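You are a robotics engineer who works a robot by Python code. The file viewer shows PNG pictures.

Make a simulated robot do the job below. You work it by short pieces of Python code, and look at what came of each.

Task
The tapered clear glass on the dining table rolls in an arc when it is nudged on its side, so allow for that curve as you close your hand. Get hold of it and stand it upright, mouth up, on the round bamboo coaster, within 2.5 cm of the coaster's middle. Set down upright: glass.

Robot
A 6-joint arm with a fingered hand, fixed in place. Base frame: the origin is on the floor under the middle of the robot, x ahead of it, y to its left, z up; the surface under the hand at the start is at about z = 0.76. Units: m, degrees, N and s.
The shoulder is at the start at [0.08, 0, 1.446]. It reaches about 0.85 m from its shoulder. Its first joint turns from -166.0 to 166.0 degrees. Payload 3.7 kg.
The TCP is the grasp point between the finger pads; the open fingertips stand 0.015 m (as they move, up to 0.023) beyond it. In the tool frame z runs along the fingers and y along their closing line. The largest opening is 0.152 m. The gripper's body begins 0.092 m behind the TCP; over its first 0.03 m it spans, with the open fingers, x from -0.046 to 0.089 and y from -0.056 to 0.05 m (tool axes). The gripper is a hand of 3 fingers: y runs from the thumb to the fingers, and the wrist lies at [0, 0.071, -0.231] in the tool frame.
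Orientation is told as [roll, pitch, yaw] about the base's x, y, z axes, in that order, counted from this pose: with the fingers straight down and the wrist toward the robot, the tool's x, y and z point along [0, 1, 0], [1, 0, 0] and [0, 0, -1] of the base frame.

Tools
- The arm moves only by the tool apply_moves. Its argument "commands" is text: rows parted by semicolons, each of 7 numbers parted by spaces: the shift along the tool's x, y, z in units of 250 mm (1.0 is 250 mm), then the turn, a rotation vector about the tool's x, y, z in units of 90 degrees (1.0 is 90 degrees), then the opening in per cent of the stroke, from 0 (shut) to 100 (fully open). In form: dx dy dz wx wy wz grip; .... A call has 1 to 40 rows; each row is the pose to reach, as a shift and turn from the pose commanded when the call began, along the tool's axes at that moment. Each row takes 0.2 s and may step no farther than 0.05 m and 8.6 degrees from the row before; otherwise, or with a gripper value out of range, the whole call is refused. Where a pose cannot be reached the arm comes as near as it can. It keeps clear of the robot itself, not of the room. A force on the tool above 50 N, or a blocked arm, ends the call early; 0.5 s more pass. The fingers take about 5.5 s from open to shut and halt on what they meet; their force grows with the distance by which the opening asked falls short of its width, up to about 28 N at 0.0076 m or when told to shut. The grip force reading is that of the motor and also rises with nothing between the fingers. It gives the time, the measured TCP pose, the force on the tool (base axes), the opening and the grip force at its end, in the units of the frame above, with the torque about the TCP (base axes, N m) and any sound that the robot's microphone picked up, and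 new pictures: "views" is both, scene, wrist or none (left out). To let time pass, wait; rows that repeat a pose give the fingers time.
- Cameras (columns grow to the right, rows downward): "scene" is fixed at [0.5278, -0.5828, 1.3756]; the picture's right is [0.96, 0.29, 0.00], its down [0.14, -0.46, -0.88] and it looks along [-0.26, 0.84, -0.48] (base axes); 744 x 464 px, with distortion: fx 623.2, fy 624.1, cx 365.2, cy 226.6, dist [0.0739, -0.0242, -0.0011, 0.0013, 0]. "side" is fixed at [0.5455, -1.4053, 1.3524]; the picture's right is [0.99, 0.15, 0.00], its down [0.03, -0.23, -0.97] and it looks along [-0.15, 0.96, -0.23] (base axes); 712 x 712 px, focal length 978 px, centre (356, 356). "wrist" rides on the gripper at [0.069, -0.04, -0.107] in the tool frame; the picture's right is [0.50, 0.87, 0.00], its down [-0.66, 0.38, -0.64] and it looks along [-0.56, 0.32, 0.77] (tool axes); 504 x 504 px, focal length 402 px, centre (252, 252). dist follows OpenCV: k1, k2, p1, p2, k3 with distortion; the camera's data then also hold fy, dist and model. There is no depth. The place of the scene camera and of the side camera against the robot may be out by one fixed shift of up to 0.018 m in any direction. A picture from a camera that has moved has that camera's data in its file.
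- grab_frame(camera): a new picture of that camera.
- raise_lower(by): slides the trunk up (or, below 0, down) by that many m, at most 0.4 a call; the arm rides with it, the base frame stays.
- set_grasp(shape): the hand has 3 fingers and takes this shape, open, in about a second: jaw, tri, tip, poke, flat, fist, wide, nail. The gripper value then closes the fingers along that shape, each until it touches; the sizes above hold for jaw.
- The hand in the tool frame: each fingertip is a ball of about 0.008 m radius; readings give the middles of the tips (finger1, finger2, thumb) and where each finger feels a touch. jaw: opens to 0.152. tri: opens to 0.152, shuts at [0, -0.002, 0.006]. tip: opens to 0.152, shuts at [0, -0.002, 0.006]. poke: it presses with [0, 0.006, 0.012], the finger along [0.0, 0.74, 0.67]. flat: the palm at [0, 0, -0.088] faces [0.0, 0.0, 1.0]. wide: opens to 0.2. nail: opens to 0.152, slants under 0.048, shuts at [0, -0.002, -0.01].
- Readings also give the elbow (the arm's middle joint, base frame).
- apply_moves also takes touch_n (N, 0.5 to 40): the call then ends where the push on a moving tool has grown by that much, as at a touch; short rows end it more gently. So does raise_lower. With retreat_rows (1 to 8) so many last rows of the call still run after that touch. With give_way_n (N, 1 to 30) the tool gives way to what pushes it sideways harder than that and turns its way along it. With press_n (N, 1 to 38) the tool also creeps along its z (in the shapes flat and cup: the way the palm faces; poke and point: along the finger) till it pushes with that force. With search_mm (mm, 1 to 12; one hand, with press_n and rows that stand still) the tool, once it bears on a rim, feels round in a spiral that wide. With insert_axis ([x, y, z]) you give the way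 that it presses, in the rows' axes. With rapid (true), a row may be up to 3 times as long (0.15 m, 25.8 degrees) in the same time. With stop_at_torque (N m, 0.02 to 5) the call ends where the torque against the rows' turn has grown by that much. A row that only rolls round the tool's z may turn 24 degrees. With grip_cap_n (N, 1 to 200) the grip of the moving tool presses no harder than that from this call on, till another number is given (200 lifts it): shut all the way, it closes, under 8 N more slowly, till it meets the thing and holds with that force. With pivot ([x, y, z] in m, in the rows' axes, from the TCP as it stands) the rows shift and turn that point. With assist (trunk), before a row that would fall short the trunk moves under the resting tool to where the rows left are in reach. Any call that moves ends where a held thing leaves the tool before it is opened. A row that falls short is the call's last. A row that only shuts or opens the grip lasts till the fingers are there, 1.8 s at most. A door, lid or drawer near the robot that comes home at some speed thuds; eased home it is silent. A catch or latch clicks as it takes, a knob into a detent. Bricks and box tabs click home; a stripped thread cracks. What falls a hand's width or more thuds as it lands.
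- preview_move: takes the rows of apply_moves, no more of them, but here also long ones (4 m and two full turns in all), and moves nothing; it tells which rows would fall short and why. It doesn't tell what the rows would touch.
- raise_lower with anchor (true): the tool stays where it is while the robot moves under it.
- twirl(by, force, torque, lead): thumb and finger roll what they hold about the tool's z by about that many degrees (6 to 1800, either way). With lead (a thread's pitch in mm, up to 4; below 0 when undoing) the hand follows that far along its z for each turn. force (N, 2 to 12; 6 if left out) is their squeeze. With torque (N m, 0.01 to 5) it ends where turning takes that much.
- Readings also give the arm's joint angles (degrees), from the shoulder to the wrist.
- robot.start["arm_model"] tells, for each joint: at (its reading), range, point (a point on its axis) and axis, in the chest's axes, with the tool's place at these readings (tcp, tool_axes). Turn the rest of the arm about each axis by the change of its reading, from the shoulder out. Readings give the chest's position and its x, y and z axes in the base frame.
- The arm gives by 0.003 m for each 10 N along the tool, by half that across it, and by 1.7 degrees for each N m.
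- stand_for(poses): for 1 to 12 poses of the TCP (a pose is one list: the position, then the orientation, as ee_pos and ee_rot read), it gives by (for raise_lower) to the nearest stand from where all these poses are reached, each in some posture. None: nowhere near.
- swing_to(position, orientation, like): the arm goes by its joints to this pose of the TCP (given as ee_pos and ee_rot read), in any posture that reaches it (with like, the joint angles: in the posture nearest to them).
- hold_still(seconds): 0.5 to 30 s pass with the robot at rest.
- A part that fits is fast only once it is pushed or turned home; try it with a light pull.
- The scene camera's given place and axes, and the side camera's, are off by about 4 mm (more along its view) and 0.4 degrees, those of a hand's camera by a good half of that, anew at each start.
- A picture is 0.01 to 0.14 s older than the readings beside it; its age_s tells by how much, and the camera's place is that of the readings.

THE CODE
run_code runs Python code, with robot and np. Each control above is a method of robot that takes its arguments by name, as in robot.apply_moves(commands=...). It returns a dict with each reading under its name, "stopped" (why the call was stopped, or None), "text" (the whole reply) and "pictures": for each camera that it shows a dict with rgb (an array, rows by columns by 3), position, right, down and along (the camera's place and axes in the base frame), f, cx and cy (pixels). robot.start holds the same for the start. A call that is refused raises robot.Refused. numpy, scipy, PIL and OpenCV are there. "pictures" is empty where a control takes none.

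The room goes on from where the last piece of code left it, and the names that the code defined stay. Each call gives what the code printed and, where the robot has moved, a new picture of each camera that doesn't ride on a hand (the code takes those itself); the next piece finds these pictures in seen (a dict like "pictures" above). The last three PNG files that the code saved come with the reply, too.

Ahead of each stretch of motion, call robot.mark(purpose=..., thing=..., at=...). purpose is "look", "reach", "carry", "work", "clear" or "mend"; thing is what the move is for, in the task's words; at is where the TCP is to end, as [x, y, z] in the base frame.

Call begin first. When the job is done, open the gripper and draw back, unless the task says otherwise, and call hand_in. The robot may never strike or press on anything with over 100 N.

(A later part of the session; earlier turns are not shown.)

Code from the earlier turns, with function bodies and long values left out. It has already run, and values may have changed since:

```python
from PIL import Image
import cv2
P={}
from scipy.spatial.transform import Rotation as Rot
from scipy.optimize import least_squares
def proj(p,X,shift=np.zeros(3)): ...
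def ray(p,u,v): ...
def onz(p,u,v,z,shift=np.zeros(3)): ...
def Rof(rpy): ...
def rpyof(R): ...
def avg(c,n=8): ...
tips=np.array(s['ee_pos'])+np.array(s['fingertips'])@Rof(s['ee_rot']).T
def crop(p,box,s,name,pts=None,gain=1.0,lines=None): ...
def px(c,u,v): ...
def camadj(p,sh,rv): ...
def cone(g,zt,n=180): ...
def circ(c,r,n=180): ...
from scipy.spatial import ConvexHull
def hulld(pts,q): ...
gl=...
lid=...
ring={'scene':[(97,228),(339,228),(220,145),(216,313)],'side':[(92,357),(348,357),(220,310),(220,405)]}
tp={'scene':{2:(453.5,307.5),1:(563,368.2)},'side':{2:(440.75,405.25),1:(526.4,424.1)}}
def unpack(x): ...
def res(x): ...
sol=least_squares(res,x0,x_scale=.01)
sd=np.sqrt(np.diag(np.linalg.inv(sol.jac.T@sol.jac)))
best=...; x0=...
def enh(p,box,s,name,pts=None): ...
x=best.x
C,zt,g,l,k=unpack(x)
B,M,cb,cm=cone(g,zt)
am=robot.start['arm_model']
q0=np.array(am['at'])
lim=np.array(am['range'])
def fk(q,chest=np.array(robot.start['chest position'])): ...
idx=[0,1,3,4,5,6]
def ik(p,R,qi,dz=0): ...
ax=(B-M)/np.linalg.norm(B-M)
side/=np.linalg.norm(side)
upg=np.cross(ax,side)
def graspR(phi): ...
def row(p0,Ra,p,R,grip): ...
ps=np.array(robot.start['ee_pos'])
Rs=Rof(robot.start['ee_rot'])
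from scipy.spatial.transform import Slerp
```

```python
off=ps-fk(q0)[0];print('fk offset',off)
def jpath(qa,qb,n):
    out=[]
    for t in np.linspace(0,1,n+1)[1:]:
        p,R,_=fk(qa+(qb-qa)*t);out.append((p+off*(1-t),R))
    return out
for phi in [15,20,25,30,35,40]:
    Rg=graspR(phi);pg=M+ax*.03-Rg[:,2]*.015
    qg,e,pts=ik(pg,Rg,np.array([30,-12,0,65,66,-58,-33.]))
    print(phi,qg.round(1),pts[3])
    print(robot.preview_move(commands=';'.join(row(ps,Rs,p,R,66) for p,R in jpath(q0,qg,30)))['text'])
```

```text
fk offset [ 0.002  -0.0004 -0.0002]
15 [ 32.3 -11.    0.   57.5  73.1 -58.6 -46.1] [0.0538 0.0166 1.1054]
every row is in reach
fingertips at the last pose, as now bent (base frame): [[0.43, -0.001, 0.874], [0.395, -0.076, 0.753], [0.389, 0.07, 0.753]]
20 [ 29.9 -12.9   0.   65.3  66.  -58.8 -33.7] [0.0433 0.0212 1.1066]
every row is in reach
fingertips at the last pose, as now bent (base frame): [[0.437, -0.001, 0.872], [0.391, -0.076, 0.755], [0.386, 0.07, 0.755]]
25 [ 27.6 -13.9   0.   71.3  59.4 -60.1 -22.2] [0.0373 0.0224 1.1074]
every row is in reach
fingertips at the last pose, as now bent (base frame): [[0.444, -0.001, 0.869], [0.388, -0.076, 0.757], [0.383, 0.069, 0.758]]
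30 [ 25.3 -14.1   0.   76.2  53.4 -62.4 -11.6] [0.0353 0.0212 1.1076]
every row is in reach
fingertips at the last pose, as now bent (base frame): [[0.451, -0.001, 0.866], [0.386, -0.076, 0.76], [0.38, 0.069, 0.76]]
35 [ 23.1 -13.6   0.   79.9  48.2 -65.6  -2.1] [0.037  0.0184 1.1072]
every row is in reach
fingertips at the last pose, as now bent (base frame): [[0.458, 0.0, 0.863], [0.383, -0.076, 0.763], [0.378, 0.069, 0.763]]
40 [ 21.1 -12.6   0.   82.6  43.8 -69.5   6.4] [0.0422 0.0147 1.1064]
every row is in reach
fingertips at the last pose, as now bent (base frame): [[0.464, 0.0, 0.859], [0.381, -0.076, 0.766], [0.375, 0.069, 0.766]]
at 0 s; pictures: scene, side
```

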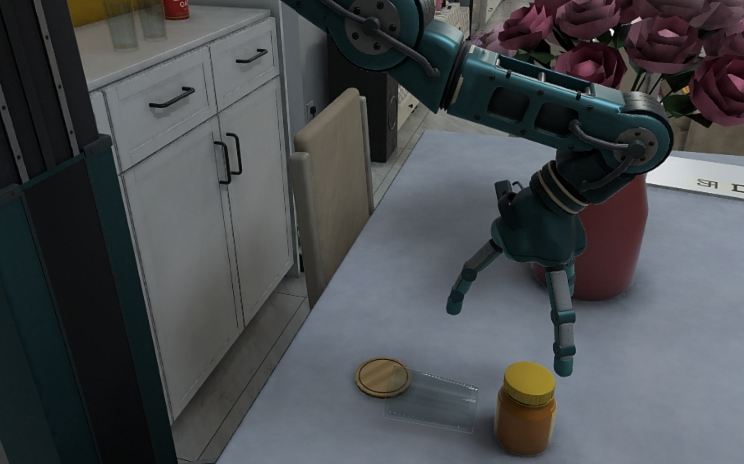

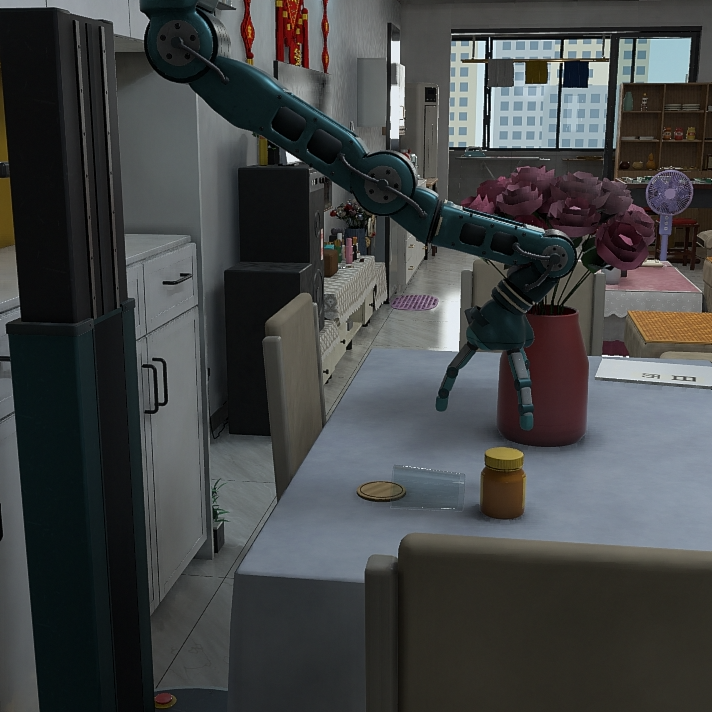

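```python
crop(P['side'],(0,0,260,380),3,'a.png',None,2.5)
crop(P['scene'],(0,0,220,300),4,'b.png',None,2.5)
def ony(p,u,v,y):
    d=ray(p,u,v);o=p['position'];return o+d*(y-o[1])/d[1]
for y in [-.1,-.08,-.06]: print(y,ony(C['side'],93,321,y),ony(C['side'],134,299,-y))
def tri(obs):
    A=np.zeros((3,3));b=np.zeros(3)
    for p,u,v in obs:
        d=ray(p,u,v);Q=np.eye(3)-np.outer(d,d);A+=Q;b+=Q@p['position']
    return np.linalg.solve(A,b)
print(tri([(C['side'],134,299),(C['scene'],110,135)]))
# how far back does the preview allow?
Rg=graspR(22);pg=M+ax*.03-Rg[:,2]*.015
for d in [0,.02,.04,.06,.08,.12]:
    qg,e,pts=ik(pg-Rg[:,2]*d,Rg,np.array([30,-12,0,65,66,-58,-33.]))
    print(d,qg.round(1),pts[3],robot.preview_move(commands=';'.join(row(ps,Rs,p,R,66) for p,R in jpath(q0,qg,30)))['text'].split('\n')[0])
```

```text
-0.1 [-0.042  -0.1     1.0576] [-0.058  0.1    1.054]
-0.08 [-0.0509 -0.08    1.0533] [-0.05    0.08    1.0577]
-0.06 [-0.0599 -0.06    1.049 ] [-0.042   0.06    1.0615]
[-0.0656  0.1196  1.0498]
0 [ 29.  -13.4   0.   67.9  63.3 -59.2 -29. ] [0.0404 0.022  1.107 ] every row is in reach
0.02 [ 33.1 -16.7   0.   72.7  61.1 -62.8 -29.3] [0.0254 0.0356 1.1102] every row is in reach
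0.04 [ 38.2 -19.8   0.   77.1  58.8 -67.1 -30.4] [0.0144 0.0515 1.1142] every row is in reach
0.06 [ 44.6 -22.7   0.   81.   56.1 -72.3 -32.6] [0.0089 0.0699 1.1187] every row is in reach
0.08 [ 52.7 -25.2   0.   84.5  52.8 -78.6 -35.9] [0.0107 0.0907 1.1234] every row is in reach
0.12 [ 75.  -29.    0.   90.6  42.4 -94.4 -47.3] [0.0446 0.1307 1.1318] every row is in reach
at 0 s; pictures: scene, side, a.png, b.png
```

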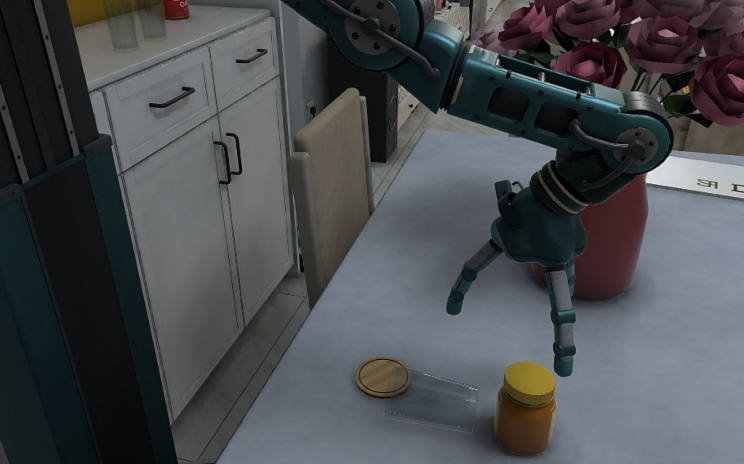

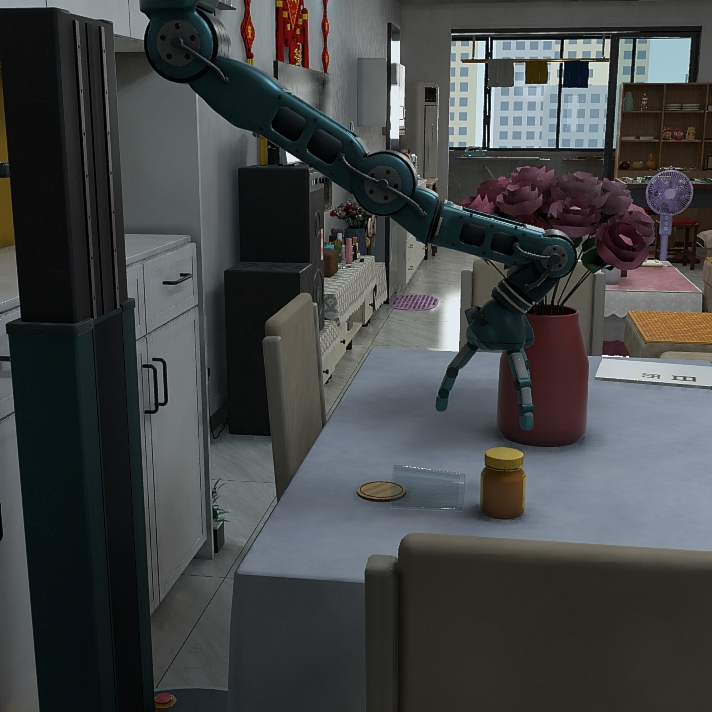

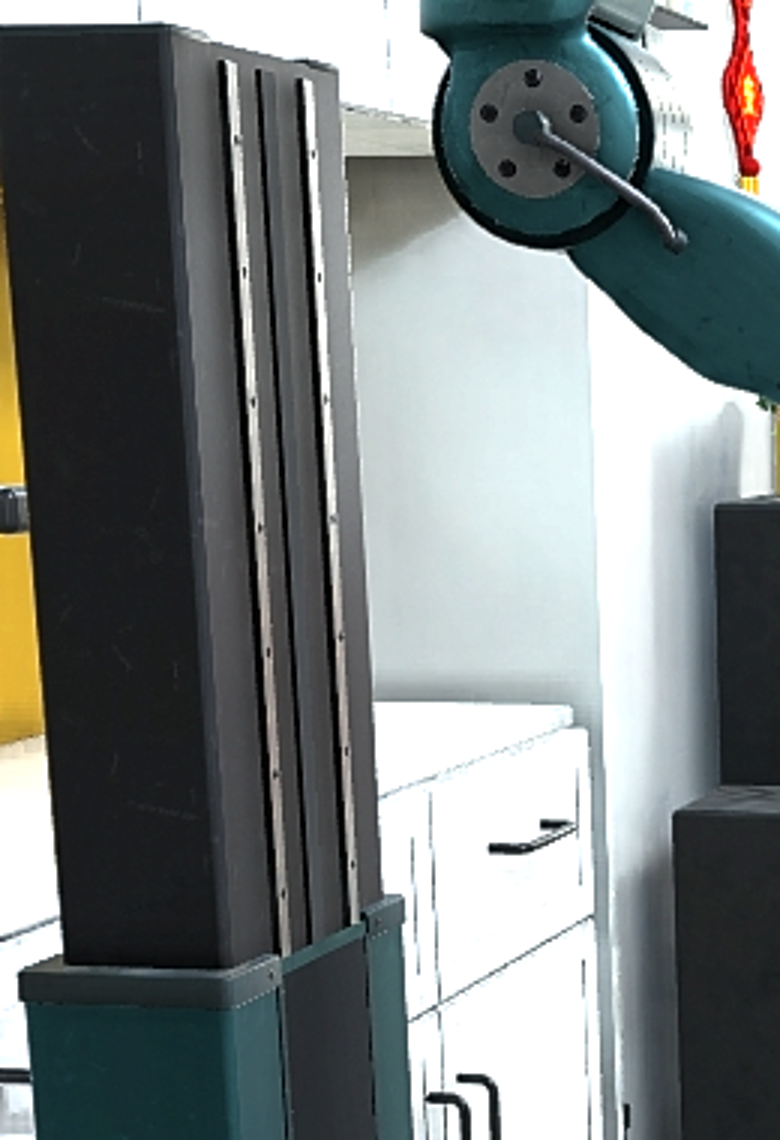

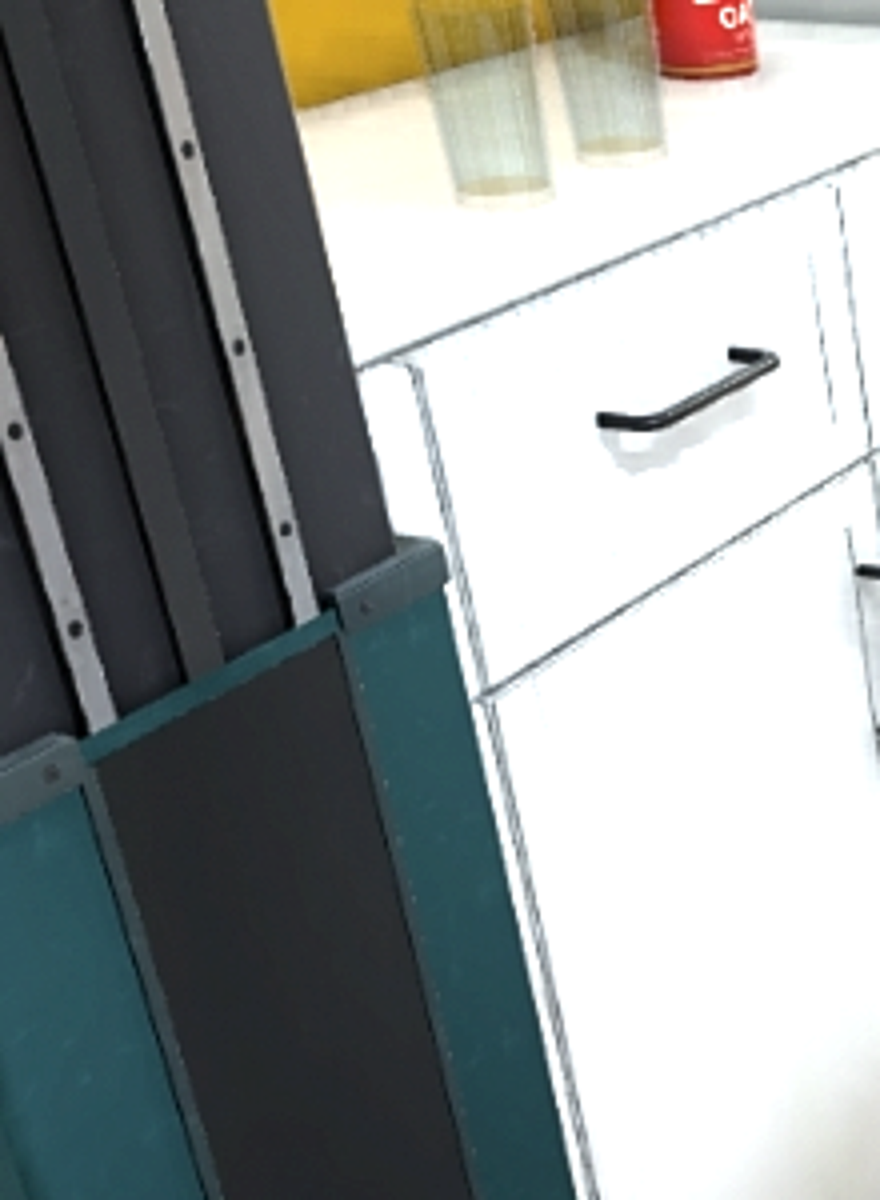

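```python
PHI=20
Rg=graspR(PHI)
cg=M+ax*.03; cg[2]=zt+.036          # middle of the three tips when shut on the glass
pg=cg-Rg[:,2]*.015
ppre=pg+[0,0,.010]-Rg[:,2]*.025+[0,0,.02]
qpre,e,pts=ik(ppre,Rg,np.array([30,-12,0,65,66,-58,-33.]));print(pg,ppre,qpre,pts[3])
def ease(t): return t*t*(3-2*t)
def tipsat(p,R,op,z=.012):
    r=op/100*.076+.008
    return p+np.array([[.866*r,.5*r,z],[-.866*r,.5*r,z],[0,-r,z]])@R.T
N=20;path=[];pp,RR=ps,Rs
for i in range(1,N+1):
    t=ease(i/N);p,R,pts=fk(q0+(qpre-q0)*t);p=p+off*(1-t);op=100-34*min(1,i/14)
    path.append((p,R,op));T=tipsat(p,R,op)
    print(i,p,round(np.linalg.norm(p-pp),3),round(np.degrees(Rot.from_matrix(RR.T@R).magnitude()),1),T[:,2],T[:,0]);pp,RR=p,R
cmd=';'.join(row(ps,Rs,*a) for a in path)
print(robot.preview_move(commands=cmd)['text'])
# upright poses
Rup=Rot.align_vectors([[0,0,-1]],[ax])[0].as_matrix()
for phi in [20,10,0]:
  for yaw in [-150,-120,-90,-60,-30,0,30,60]:
    Rz=Rot.from_euler('z',yaw,degrees=True).as_matrix()
    Rf=Rz@Rup@graspR(phi);pf=np.array([k[0],k[1],k[2]+.079])-Rf[:,2]*.015
    sl=Slerp([0,1],Rot.from_matrix([Rg,Rf]));q=qpre.copy()
    for t in np.linspace(0,1,11): q,e,pts=ik(pg+(pf-pg)*t,sl(t).as_matrix(),q)
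    print(phi,yaw,q.round(0),round(e,1),pts[3],pts[5])
```

```text
[ 0.401  -0.0028  0.8017] [ 0.378  -0.0037  0.8413] [ 35.5697 -21.0529   0.      83.1696  59.6708 -67.4768 -26.4328] [0.0065 0.0526 1.1161]
1 [0.5381 0.0259 0.921 ] 0.003 0.6 [0.9098 0.9085 0.9086] [0.5796 0.579  0.456 ]
2 [0.5356 0.0256 0.9119] 0.009 1.8 [0.9031 0.898  0.8987] [0.5771 0.5749 0.4556]
3 [0.5316 0.0251 0.8983] 0.014 2.9 [0.8931 0.8823 0.8836] [0.5735 0.5689 0.4536]
4 [0.5259 0.0246 0.8816] 0.018 3.8 [0.8809 0.8631 0.8651] [0.5688 0.5611 0.4505]
5 [0.5189 0.0243 0.8633] 0.02 4.6 [0.8679 0.8422 0.8447] [0.5628 0.5516 0.4462]
6 [0.5105 0.0242 0.845 ] 0.02 5.3 [0.8552 0.8213 0.8241] [0.5556 0.5408 0.4411]
7 [0.501  0.0242 0.8281] 0.019 5.9 [0.844  0.802  0.8049] [0.5472 0.5287 0.4355]
8 [0.4906 0.0242 0.8138] 0.018 6.3 [0.8353 0.7857 0.7884] [0.5375 0.5159 0.4297]
9 [0.4796 0.0239 0.8029] 0.015 6.6 [0.8296 0.7733 0.7756] [0.5266 0.5024 0.4239]
10 [0.4681 0.0231 0.796 ] 0.013 6.8 [0.8272 0.7653 0.7671] [0.5147 0.4885 0.4184]
11 [0.4563 0.0216 0.793 ] 0.012 6.8 [0.8281 0.7618 0.7631] [0.502  0.4743 0.4132]
12 [0.4444 0.0194 0.7939] 0.012 6.7 [0.832  0.7624 0.7632] [0.4885 0.46   0.4082]
13 [0.4325 0.0164 0.7979] 0.013 6.5 [0.8383 0.7666 0.767 ] [0.4746 0.4457 0.4033]
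14 [0.4209 0.0129 0.8044] 0.014 6.1 [0.8462 0.7735 0.7736] [0.4608 0.4318 0.3985]
15 [0.4098 0.009  0.8124] 0.014 5.6 [0.8565 0.7812 0.7812] [0.4482 0.4185 0.3928]
16 [0.3997 0.0051 0.8208] 0.014 4.9 [0.8668 0.7895 0.7894] [0.4366 0.4062 0.3875]
17 [0.3909 0.0016 0.8288] 0.012 4.1 [0.8761 0.7974 0.7973] [0.4264 0.3956 0.3829]
18 [ 0.384  -0.0012  0.8353] 0.01 3.1 [0.8836 0.8039 0.8039] [0.4185 0.3872 0.3792]
19 [ 0.3796 -0.003   0.8397] 0.007 2.0 [0.8886 0.8083 0.8083] [0.4132 0.3817 0.3768]
20 [ 0.378  -0.0037  0.8413] 0.002 0.7 [0.8904 0.8098 0.8098] [0.4114 0.3798 0.3759]
every row is in reach
fingertips at the last pose, as now bent (base frame): [[0.414, -0.002, 0.915], [0.368, -0.077, 0.799], [0.363, 0.069, 0.799]]
20 -150 [-16. -23.   0. 108. 146.  42.  67.] 0.0 [-0.0193 -0.0279  1.1199] [0.2286 0.0427 1.0628]
20 -120 [  7. -20.   0. 107.  31. -41. 162.] 0.0 [-0.0052  0.0111  1.1149] [ 0.2516 -0.0217  1.0628]
20 -90 [ 17. -10.   0.  99.  50. -69. 127.] 0.0 [0.0538 0.0079 1.1051] [ 0.3037 -0.0661  1.0628]
20 -60 [ 15.   1.   0.  87.  52. -91. 109.] 0.0 [ 0.1197 -0.0105  1.1066] [ 0.371  -0.0785  1.0628]
20 -30 [   9.   12.    0.   74.   48. -108.   91.] 0.0 [ 0.1808 -0.0156  1.1197] [ 0.4355 -0.0555  1.0628]
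20 0 [   1.   19.    0.   62.   37. -119.   71.] 0.0 [ 0.2265 -0.0011  1.1371] [ 0.4799 -0.0034  1.0628]
20 30 [  -9.   23.    0.   56.   21. -127.   48.] 0.0 [0.2452 0.0258 1.1478] [0.4923 0.0639 1.0628]
20 60 [ -18.   22.    0.   58.    1. -132.   23.] 0.0 [0.2303 0.0498 1.1429] [0.4693 0.1284 1.0628]
10 -150 [-19. -17.   0. 108. 148.  56.  60.] 0.0 [ 0.0147 -0.0223  1.111 ] [0.2623 0.0639 1.0798]
10 -120 [ -4. -18.   0. 109.   7. -46. 182.] 0.0 [ 0.0086 -0.0046  1.1115] [0.2702 0.0134 1.0799]
10 -90 [  7. -12.   0. 104.  37. -63. 136.] 0.0 [0.0414 0.0049 1.1062] [ 0.3022 -0.0264  1.0798]
10 -60 [  9.  -4.   0.  96.  45. -85. 110.] 0.0 [ 0.0905 -0.0015  1.1043] [ 0.3499 -0.0448  1.0798]
10 -30 [   7.    4.    0.   87.   44. -103.   90.] 0.0 [ 0.1397 -0.0067  1.1095] [ 0.4004 -0.037   1.0798]
10 0 [   1.   11.    0.   78.   37. -118.   69.] 0.0 [ 0.1791 -0.0012  1.1188] [ 0.4402 -0.0049  1.0798]
10 30 [  -6.   15.    0.   73.   23. -128.   45.] 0.0 [0.2003 0.0138 1.1263] [0.4586 0.0427 1.0798]
10 60 [ -14.   15.    0.   72.    3. -133.   16.] 0.0 [0.1987 0.0301 1.1268] [0.4508 0.0932 1.0798]
0 -150 [-21. -11.   0. 105. 148.  69.  54.] 0.0 [ 0.0527 -0.0103  1.1053] [0.2979 0.0863 1.0897]
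0 -120 [-13. -14.   0. 108.  -9. -55. 194.] 0.0 [ 0.0336 -0.0107  1.1073] [0.2898 0.0507 1.0897]
0 -90 [ -4. -13.   0. 107.  21. -59. 147.] 0.0 [ 0.0378 -0.0026  1.1066] [0.3006 0.0157 1.0897]
0 -60 [  2.  -8.   0. 103.  36. -77. 113.] 0.0 [0.064  0.0009 1.1044] [ 0.3275 -0.0092  1.0897]
0 -30 [  4.  -2.   0.  97.  40. -97.  88.] 0.0 [ 0.1    -0.001   1.1047] [ 0.3632 -0.0173  1.0897]
0 0 [   1.    3.    0.   90.   36. -114.   65.] 0.0 [ 0.1348 -0.0009  1.1085] [ 0.3981 -0.0065  1.0897]
0 30 [  -3.    8.    0.   85.   24. -126.   39.] 0.0 [0.1605 0.005  1.1138] [0.423  0.0203 1.0897]
0 60 [  -9.   10.    0.   82.    6. -131.    9.] 0.0 [0.1717 0.0149 1.117 ] [0.4311 0.056  1.0897]
at 0 s; pictures: scene, side
```

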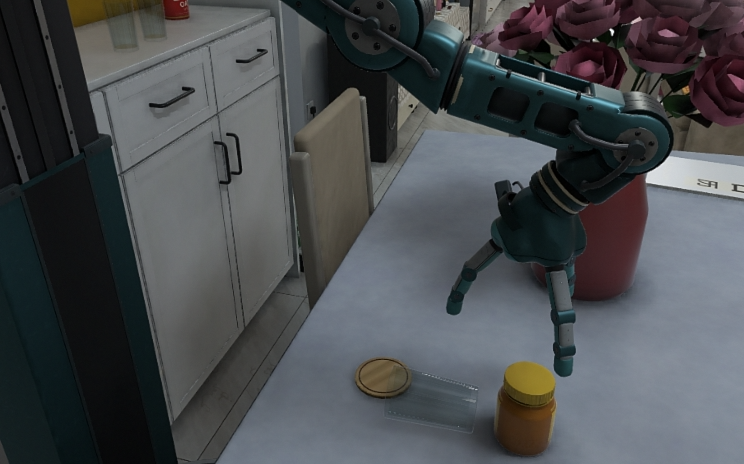

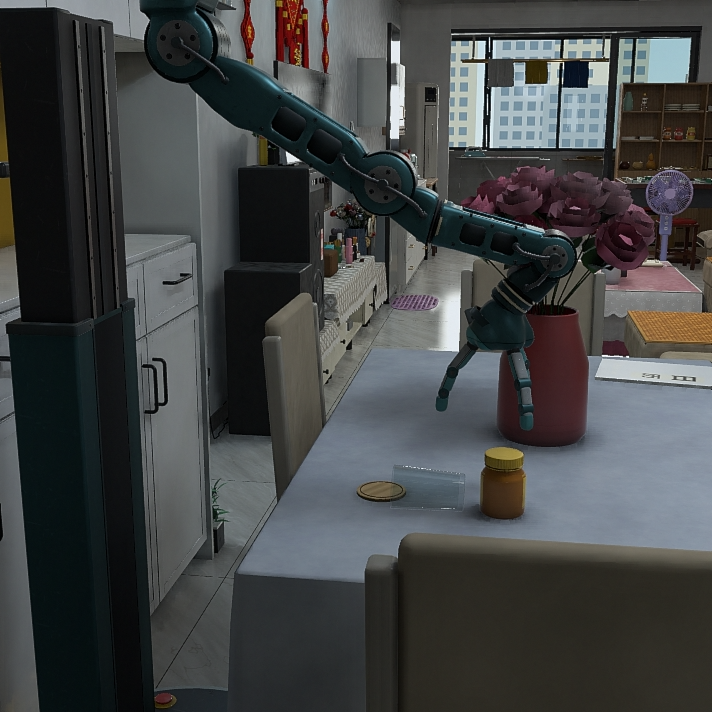

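```python
def handpts(p,R,op):
    r=op/100*.076+.008;out=[]
    for a in np.radians([30,150,270]):
        d=np.array([np.cos(a),np.sin(a),0]);zt_=-.084+np.sqrt(.1**2-(r-.042)**2)
        for t in np.linspace(0,1,11): out.append(d*(.042+(r-.042)*t+.02*t*(1-t))+[0,0,-.084+(zt_+.084)*t])
    return p+np.array(out)@R.T
def dcone(X,B,M,rb,rm):
    L=np.linalg.norm(M-B);a=(M-B)/L;s=(X-B)@a;rad=np.linalg.norm(X-B-s[:,None]*a,axis=1)
    dr=rad-(rb+(rm-rb)*np.clip(s/L,0,1));ds=np.maximum(-s,s-L)
    return np.hypot(np.maximum(dr,0),np.maximum(ds,0))+np.minimum(np.maximum(dr,ds),0)
def clear(p,R,op):
    H=handpts(p,R,op)
    return np.array([dcone(H,B,M,g[4],g[5]).min(),dcone(H,np.r_[l[:2],zt],l[:3],.035,.035).min(),H[:,2].min()-zt])-.01
ppre=pg+[-.006,0,.034]
sl=Slerp([0,1],Rot.from_matrix([Rs,Rg]))
def mk(c1,c2,N=20,pw=1.0,show=True):
    path=[];q=q0.copy();pp,RR=ps,Rs
    for i in range(1,N+1):
        t=ease(i/N);p=(1-t)**3*ps+3*(1-t)**2*t*(ps+c1)+3*(1-t)*t*t*(ppre+c2)+t**3*ppre
        R=sl(1-(1-t)**pw).as_matrix();op=100-32*min(1,i/16)
        q,e,pts=ik(p-off*(1-t),R,q);path.append((p,R,op))
        if show: print(i,p,round(np.degrees(Rot.from_matrix(RR.T@R).magnitude()),1),q.round(1),pts[3][0].round(3),clear(p,R,op))
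        pp,RR=p,R
    return path
path=mk(np.array([-.01,-.005,-.025]),np.array([.015,0,.06]),pw=1.1)
cmd=';'.join(row(ps,Rs,*a) for a in path)
print(robot.preview_move(commands=cmd)['text'])
```

```text
1 [0.5388 0.026  0.9237] 0.7 [  -2.7   48.7    0.    28.3    2.4 -116.4    3.3] 0.359 [0.088  0.0556 0.1456]
2 [0.5379 0.0256 0.9221] 2.0 [  -2.1   45.3    0.    35.3    3.6 -118.7    3.9] 0.347 [0.0844 0.053  0.1416]
3 [0.536  0.025  0.9199] 3.1 [  -1.3   41.2    0.    43.5    5.5 -120.5    5.1] 0.331 [0.0794 0.0495 0.1358]
4 [0.5326 0.024  0.917 ] 4.1 [  -0.2   36.7    0.    52.     8.  -121.5    6.6] 0.312 [0.0735 0.0454 0.1289]
5 [0.5271 0.0225 0.9138] 4.9 [   1.2   31.7    0.    60.7   11.  -121.6    8.4] 0.289 [0.067  0.041  0.1213]
6 [0.5194 0.0206 0.9102] 5.6 [   2.9   26.4    0.    69.2   14.3 -120.6   10.2] 0.262 [0.0605 0.0369 0.1134]
7 [0.5094 0.0183 0.9064] 6.1 [   4.9   20.7    0.    77.1   17.7 -118.4   11.8] 0.233 [0.0542 0.0341 0.1056]
8 [0.4972 0.0157 0.9024] 6.4 [   7.1   14.8    0.    84.3   21.1 -114.9   12.8] 0.2 [0.0483 0.0344 0.0981]
9 [0.4835 0.0128 0.898 ] 6.6 [   9.6    8.8    0.    90.2   24.3 -110.3   13. ] 0.165 [0.0429 0.0396 0.0909]
10 [0.4689 0.0098 0.8931] 6.7 [  12.3    2.8    0.    94.7   27.4 -104.6   12.1] 0.13 [0.0378 0.0491 0.0841]
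11 [0.4542 0.0069 0.8876] 6.6 [ 15.2  -2.8   0.   97.5  30.6 -98.1  10. ] 0.097 [0.0331 0.0613 0.0776]
12 [0.4402 0.0042 0.8814] 6.3 [ 18.3  -7.8   0.   98.5  34.1 -91.4   6.7] 0.068 [0.0286 0.0628 0.0713]
13 [0.4277 0.0019 0.8747] 6.0 [ 21.3 -11.9   0.   97.9  38.  -84.9   2.4] 0.046 [0.0243 0.0656 0.0651]
14 [0.4172 0.0001 0.8674] 5.4 [ 24.2 -15.    0.   95.9  42.3 -79.1  -2.7] 0.03 [0.0202 0.0693 0.059 ]
15 [ 0.4089 -0.0012  0.86  ] 4.8 [ 26.7 -17.1   0.   92.9  46.8 -74.2  -8.1] 0.02 [0.0165 0.0729 0.053 ]
16 [ 0.4028 -0.0021  0.8527] 4.1 [ 28.6 -18.2   0.   89.3  51.3 -70.3 -13.4] 0.015 [0.0132 0.076  0.0473]
17 [ 0.3989 -0.0026  0.846 ] 3.2 [ 29.9 -18.6   0.   85.8  55.3 -67.4 -18.1] 0.014 [0.0115 0.0785 0.0416]
18 [ 0.3965 -0.0028  0.8406] 2.3 [ 30.7 -18.7   0.   82.8  58.4 -65.4 -21.8] 0.014 [0.0105 0.08   0.037 ]
19 [ 0.3954 -0.0028  0.837 ] 1.3 [ 31.1 -18.5   0.   80.8  60.4 -64.2 -24.1] 0.015 [0.0098 0.0807 0.0338]
20 [ 0.395  -0.0028  0.8357] 0.4 [ 31.2 -18.5   0.   80.1  61.1 -63.9 -24.8] 0.016 [0.0095 0.0808 0.0327]
would fall short: row 3, 4, 5, 6, 7, 8, 9, 10, 11, 12, 13, 14, 15, 16, 17, 18, 19, 20 (row 3: joint 5 at its end (1 is at the shoulder); short by 0.005 m and 5.0 degrees; another posture of the arm reaches the last pose; with assist the robot looks for a place from which the rows are in reach)
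fingertips at the last pose, as now bent (base frame): [[0.431, -0.001, 0.91], [0.385, -0.076, 0.793], [0.38, 0.07, 0.793]]
at 0 s; pictures: scene, side
```

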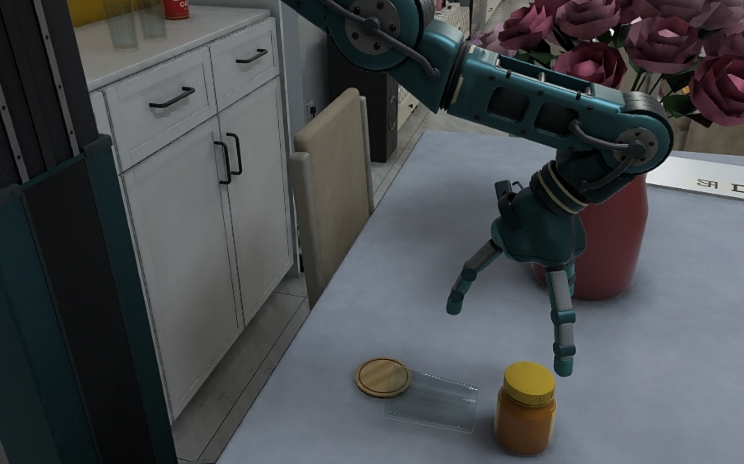

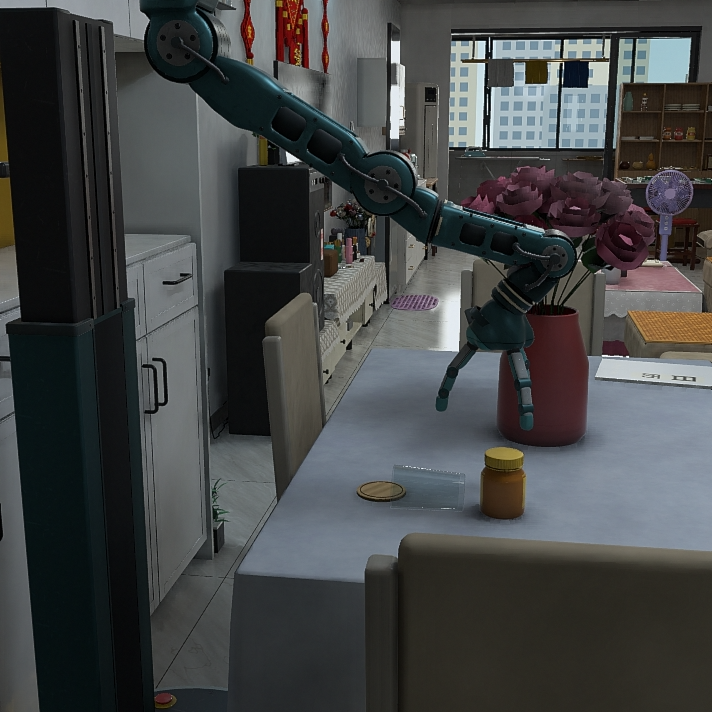

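```python
N=20
qpre,_,_=ik(ppre,Rg,np.array([30,-18,0,80,61,-64,-25.]))
def qcurve(v,t):
    a=np.zeros(7);b=np.zeros(7);c=np.zeros(7);a[idx]=v[:6];b[idx]=v[6:12];c[idx]=v[12:]
    return q0+(qpre-q0)*t+t*(1-t)*(a*(1-t)**2+2*b*t*(1-t)+c*t*t)
ts=[ease(i/N)*.85+.15*i/N for i in range(N+1)]
ops=[100-32*min(1,i/16) for i in range(N+1)]
def cost(v):
    r=[];Ps=[];Rv=[];Q=[]
    for t,op in zip(ts,ops):
        q=qcurve(v,t);p,R,pts=fk(q);p=p+off*(1-t);Ps.append(p);Q.append(q);Rv.append(Rot.from_matrix(Rs.T@R).as_rotvec())
        c=clear(p,R,op)
        r+=[max(0,-115.17+min(t*12,1.5)-q[5])*.05,max(0,.035-c[1])*5,max(0,min(.035,.009+(1-t)*.08)-c[0])*5,max(0,.015-pts[3][0])*3]
    return np.r_[r,np.diff(Ps,axis=0).ravel(),np.diff(Ps,2,axis=0).ravel()*3,np.diff(Rv,axis=0).ravel()*.2,np.diff(Q,2,axis=0).ravel()*.002]
v=least_squares(cost,np.zeros(18),x_scale=30,max_nfev=60).x
path=[];RR=Rs
for t,op in list(zip(ts,ops))[1:]:
    q=qcurve(v,t);p,R,pts=fk(q);p=p+off*(1-t);R=Rot.from_matrix(R).as_matrix();path.append((p,R,op))
    print(p,round(np.degrees(Rot.from_matrix(RR.T@R).magnitude()),1),q.round(1),pts[3][0].round(3),clear(p,R,op));RR=R
cmd=';'.join(row(ps,Rs,*a) for a in path)
print(robot.preview_move(commands=cmd)['text'])
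```

```text
[0.5369 0.0245 0.9183] 1.2 [  -2.2   49.2    0.    25.7    2.8 -114.6    2.8] 0.361 [0.0826 0.0498 0.14  ]
[0.5327 0.0219 0.9076] 2.2 [  -1.    47.5    0.    27.1    4.3 -113.6    2.4] 0.355 [0.0706 0.0374 0.1269]
[0.5263 0.0194 0.8928] 3.1 [   0.6   45.     0.    28.9    6.4 -112.2    1.7] 0.346 [0.0545 0.0219 0.1092]
[0.5178 0.0176 0.8752] 3.9 [   2.5   41.8    0.    31.3    9.  -110.3    0.8] 0.333 [0.0363 0.01   0.0882]
[0.5073 0.0173 0.856 ] 4.6 [   4.6   38.     0.    34.    12.1 -108.    -0.4] 0.317 [0.0187 0.0107 0.0654]
[0.4957 0.0185 0.8368] 5.1 [   6.8   33.8    0.    37.    15.7 -105.4   -1.7] 0.297 [0.0064 0.0138 0.0425]
[0.4839 0.0208 0.819 ] 5.7 [   9.1   29.2    0.    40.4   19.5 -102.3   -3.3] 0.274 [0.0042 0.0185 0.0214]
[0.4729 0.0236 0.8041] 6.1 [ 11.5  24.4   0.   44.   23.5 -98.9  -5.1] 0.249 [0.0035 0.02   0.0036]
[0.4635 0.0259 0.7931] 6.5 [ 13.9  19.5   0.   47.8  27.7 -95.3  -7. ] 0.222 [ 0.0018  0.0253 -0.0097]
[0.456  0.0268 0.7864] 6.7 [ 16.3  14.7   0.   51.7  31.9 -91.4  -9.1] 0.195 [-0.0006  0.0279 -0.0178]
[0.4501 0.0257 0.7842] 6.9 [ 18.7   9.9   0.   55.7  36.  -87.4 -11.2] 0.168 [ 0.0002  0.0271 -0.0208]
[0.4453 0.0224 0.7861] 6.8 [ 21.    5.4   0.   59.7  40.1 -83.4 -13.4] 0.142 [ 0.0008  0.0261 -0.0191]
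[0.4405 0.0175 0.7911] 6.6 [ 23.2   1.    0.   63.5  43.9 -79.5 -15.5] 0.117 [ 0.0023  0.0267 -0.0137]
[0.435  0.0118 0.7984] 6.2 [ 25.3  -3.1   0.   67.2  47.6 -75.9 -17.5] 0.095 [ 0.0043  0.0301 -0.0058]
[0.4283 0.0064 0.8068] 5.6 [ 27.   -6.8   0.   70.5  50.9 -72.6 -19.4] 0.074 [0.0061 0.0368 0.0033]
[0.4207 0.002  0.8152] 4.8 [ 28.4 -10.2   0.   73.5  53.9 -69.8 -21. ] 0.057 [0.0068 0.0462 0.012 ]
[ 0.4125 -0.0009  0.8228] 3.9 [ 29.6 -13.2   0.   76.   56.6 -67.5 -22.4] 0.041 [0.0073 0.0572 0.0194]
[ 0.4048 -0.0024  0.8289] 3.0 [ 30.4 -15.7   0.   78.   58.7 -65.7 -23.6] 0.029 [0.0084 0.0677 0.0257]
[ 0.3986 -0.0028  0.8333] 2.0 [ 30.9 -17.5   0.   79.3  60.2 -64.5 -24.4] 0.02 [0.0095 0.0761 0.0302]
[ 0.395  -0.0028  0.8357] 1.1 [ 31.2 -18.5   0.   80.1  61.1 -63.9 -24.8] 0.016 [0.0095 0.0808 0.0327]
every row is in reach
fingertips at the last pose, as now bent (base frame): [[0.431, -0.001, 0.91], [0.385, -0.076, 0.793], [0.38, 0.07, 0.793]]
at 0 s; pictures: scene, side
```

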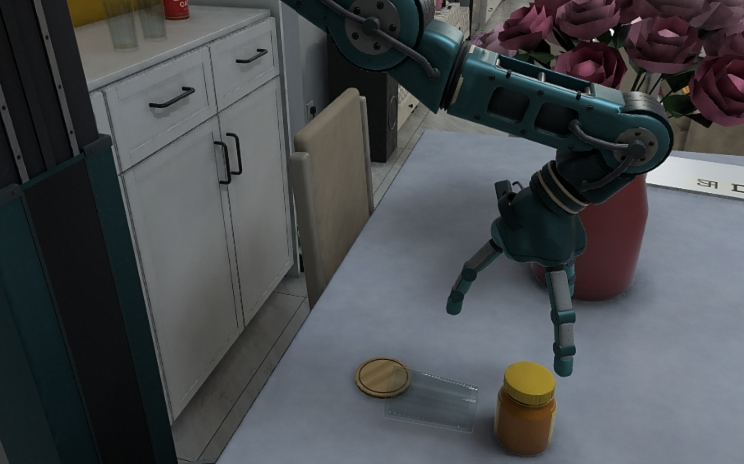

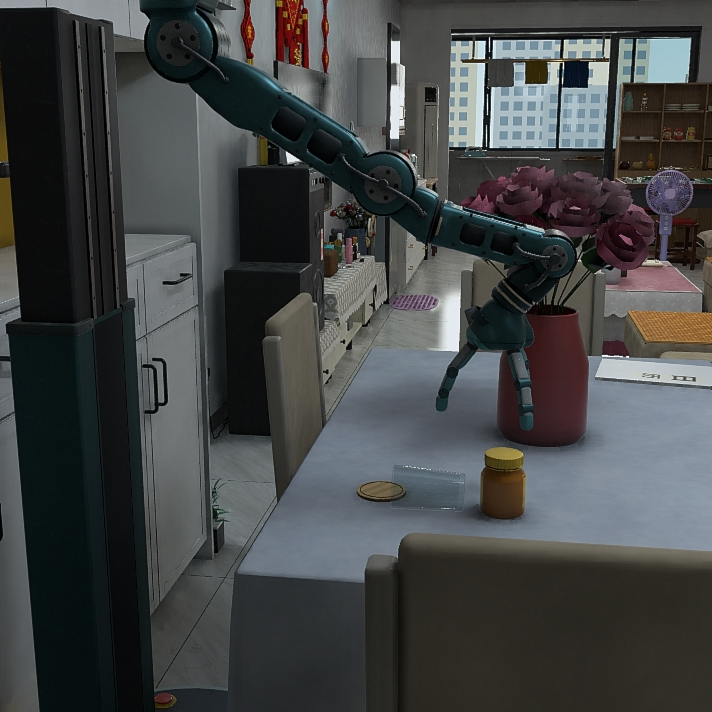

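```python
c1,c2=np.array([-.0,-.005,-.02]),np.array([.015,0,.06])
ref=[];Qr=[];q=q0.copy()
for t in ts:
    p=(1-t)**3*ps+3*(1-t)**2*t*(ps+c1)+3*(1-t)*t*t*(ppre+c2)+t**3*ppre;R=sl(min(1,1-(1-min(t,1))**1.1)).as_matrix()
    q,e,pts=ik(p-off*(1-t),R,q);ref.append((p,R));Qr.append(q)
Qr=np.array(Qr)
def full(v):
    Q=np.zeros((N+1,7));Q[0]=q0;Q[-1]=qpre;Q[1:-1,idx]=v.reshape(-1,6);return Q
def cost(v):
    Q=full(v);F=[fk(q) for q in Q]
    Ps=np.array([f[0]+off*(1-t) for f,t in zip(F,ts)]);dP=Ps-np.array([a[0] for a in ref])
    dR=Rot.from_matrix(np.array([a[1].T@f[1] for a,f in zip(ref,F)])).as_rotvec()
    return np.r_[(dP*[.5,1,3]).ravel(),dR.ravel()*.15,np.diff(dP,2,axis=0).ravel()*5,np.diff(dR,2,axis=0).ravel()*.8,np.diff(Q,2,axis=0).ravel()*.001]
lo=np.tile(lim[idx,0],(N-1,1));hi=np.tile(lim[idx,1],(N-1,1));lo[:,4]=-114.;lo[0,4]=-114.8;lo[1,4]=-114.4
v0=np.clip(Qr[1:-1][:,idx],lo+.01,hi-.01)
v=least_squares(cost,v0.ravel(),bounds=(lo.ravel(),hi.ravel()),max_nfev=15).x
path=[];RR=Rs
for t,op,q in list(zip(ts,ops,full(v)))[1:]:
    p,R,pts=fk(q);p=p+off*(1-t);R=Rot.from_matrix(R).as_matrix();path.append((p,R,op))
    print(p,round(np.degrees(Rot.from_matrix(RR.T@R).magnitude()),1),q.round(1),pts[3][0].round(3),clear(p,R,op));RR=R
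cmd=';'.join(row(ps,Rs,*a) for a in path)
print(robot.preview_move(commands=cmd)['text'])
```

```text
[0.546  0.0261 0.9235] 1.8 [  -2.4   51.1    0.    23.3    2.8 -113.     3.3] 0.367 [0.0874 0.0569 0.1442]
[0.5528 0.0259 0.9218] 2.7 [  -1.7   50.     0.    25.8    4.3 -112.3    3.9] 0.363 [0.0839 0.0557 0.1393]
[0.5583 0.0254 0.9193] 3.5 [  -0.8   47.1    0.    31.6    6.3 -112.8    4.8] 0.354 [0.0792 0.0534 0.1331]
[0.5613 0.0245 0.916 ] 4.3 [   0.3   43.1    0.    39.5    8.9 -113.6    6.2] 0.338 [0.0736 0.0462 0.1258]
[0.5605 0.0232 0.9123] 5.0 [   1.6   38.1    0.    48.5   11.8 -114.     7.8] 0.318 [0.0674 0.04   0.1179]
[0.5544 0.0213 0.909 ] 5.5 [   3.2   32.3    0.    58.5   15.1 -114.     9.6] 0.291 [0.0616 0.0377 0.1105]
[0.543  0.0189 0.9063] 5.7 [   4.9   25.9    0.    68.3   18.4 -113.3   11.4] 0.26 [0.0565 0.0324 0.1042]
[0.5276 0.0161 0.9033] 5.9 [   6.8   19.4    0.    77.3   21.6 -111.3   12.7] 0.225 [0.0514 0.0284 0.0982]
[0.5098 0.0131 0.8995] 6.1 [   9.1   12.7    0.    84.9   24.7 -108.    13.1] 0.188 [0.0462 0.0285 0.0921]
[0.4908 0.0101 0.8949] 6.1 [  11.5    6.2    0.    90.7   27.6 -103.4   12.6] 0.15 [0.0409 0.0352 0.0859]
[0.4719 0.0072 0.8895] 6.1 [ 14.3   0.1   0.   94.7  30.6 -97.9  10.8] 0.114 [0.0357 0.0476 0.0796]
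[0.454  0.0045 0.8834] 5.9 [ 17.2  -5.4   0.   96.8  33.9 -91.8   7.9] 0.082 [0.0307 0.0599 0.0733]
[0.4381 0.0022 0.8767] 5.6 [ 20.2 -10.1   0.   97.1  37.4 -85.7   3.9] 0.056 [0.0259 0.0616 0.0671]
[0.4246 0.0004 0.8695] 5.2 [ 23.1 -13.7   0.   95.8  41.4 -80.1  -1. ] 0.037 [0.0215 0.0652 0.061 ]
[ 0.4139 -0.001   0.8622] 4.7 [ 25.7 -16.2   0.   93.4  45.6 -75.3  -6.2] 0.024 [0.0175 0.0696 0.055 ]
[ 0.406  -0.0019  0.8549] 4.1 [ 27.8 -17.7   0.   90.3  49.9 -71.3 -11.5] 0.017 [0.014  0.0737 0.0493]
[ 0.4007 -0.0025  0.8482] 3.3 [ 29.4 -18.5   0.   87.   53.9 -68.3 -16.3] 0.014 [0.012  0.0771 0.0435]
[ 0.3974 -0.0027  0.8425] 2.5 [ 30.4 -18.7   0.   83.9  57.3 -66.1 -20.3] 0.014 [0.0108 0.0793 0.0386]
[ 0.3957 -0.0028  0.8381] 1.7 [ 31.  -18.6   0.   81.4  59.8 -64.6 -23.2] 0.015 [0.0101 0.0804 0.0348]
[ 0.395  -0.0028  0.8357] 0.8 [ 31.2 -18.5   0.   80.1  61.1 -63.9 -24.8] 0.016 [0.0095 0.0808 0.0327]
every row is in reach
fingertips at the last pose, as now bent (base frame): [[0.431, -0.001, 0.91], [0.385, -0.076, 0.793], [0.38, 0.07, 0.793]]
at 0 s; pictures: scene, side
```

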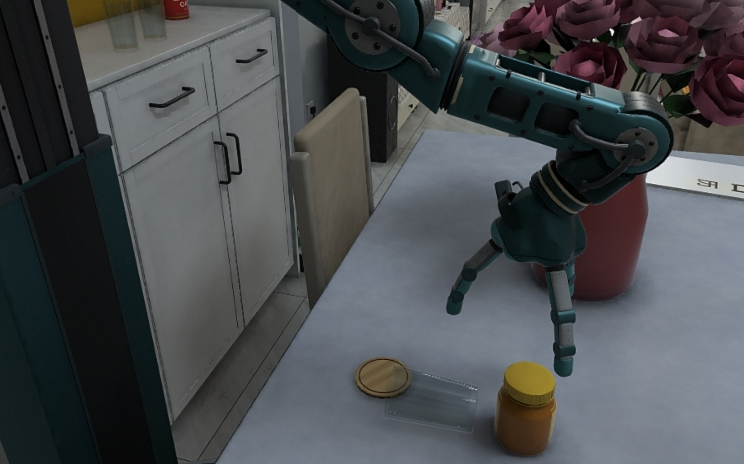

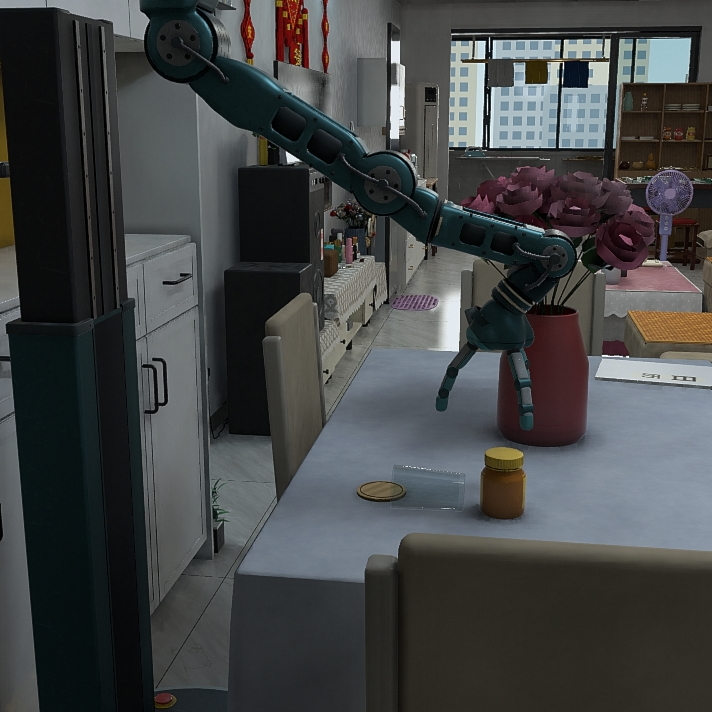

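```python
path=[(p,R,100-26*min(1,(i+1)/18)) for i,(p,R,op) in enumerate(path)]
cur=[ps.copy(),Rs.copy()]
def go(path,**kw):
    cmd=';'.join(row(cur[0],cur[1],*a) for a in path)
    r=robot.apply_moves(commands=cmd,**kw)
    if r['stopped'] is None: cur[0],cur[1]=path[-1][0].copy(),path[-1][1].copy()
    else: cur[0],cur[1]=np.array(r['ee_pos']),Rof(r['ee_rot'])
    print(r['text']);print('cmd',cur[0],rpyof(cur[1]));return r
robot.mark(purpose='reach',thing='tapered clear glass',at=[float(a) for a in pg])
r=go(path)
P1={c:avg(c,5) for c in ['scene','side','wrist']};r1=r
def cal(p,c):
    if c=='wrist': return p
    q=dict(C[c]);q['rgb']=p['rgb'];q['rgbf']=p.get('rgbf',p['rgb'].astype(float));return q
T1=np.array(r['ee_pos'])+np.array(r['fingertips'])@Rof(r['ee_rot']).T;print(T1)
G=np.vstack([cb[::6],cm[::6],circ(k[:3],k[3],30),circ(l[:3],l[3],30),T1])
crop(P1['wrist'],(0,0,504,504),2,'c.png',proj(P1['wrist'],G),1.5)
crop(P1['scene'],(260,280,520,464),4,'a.png',proj(C['scene'],T1),1.6)
crop(P1['side'],(280,400,500,540),5,'b.png',proj(C['side'],T1),1.6)
```

```text
t: 4.4
ee_pos: [0.392, -0.0014, 0.8341]
ee_rot: [64.3, -27.6, -75.0]
ft_force: [0.0, 0.1, 0.9]
moment: [0.04, -0.02, 0.01]
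width: 0.1111
grasp_force: 0.0
shape: jaw
fingertips: [[0.0566, 0.032, 0.0063], [-0.0562, 0.0315, 0.0065], [-0.0004, -0.0651, 0.0066]]
joint angles: [31.6, -18.8, 0.0, 80.2, 61.0, -64.2, -25.4]
elbow: [0.0145, 0.0403, 1.1133]
joints allow a turn about the tool's z of: [110.0, -30.0]
trunk travel left (down, up): [-0.806, 0.034]
chest position: [-0.0003, 0.0003, 1.4471]
chest axes: [[1.0, 0.0, -0.0001], [0.0, 1.0, 0.0], [0.0001, 0.0, 1.0]]
cmd [ 0.395  -0.0028  0.8357] [ 64.2856 -27.4823 -75.2998]
[[ 0.4227  0.0006  0.8917]
 [ 0.3878 -0.0571  0.8013]
 [ 0.383   0.0544  0.8011]]
at 4 s; pictures: scene, side, c.png, a.png, b.png
```

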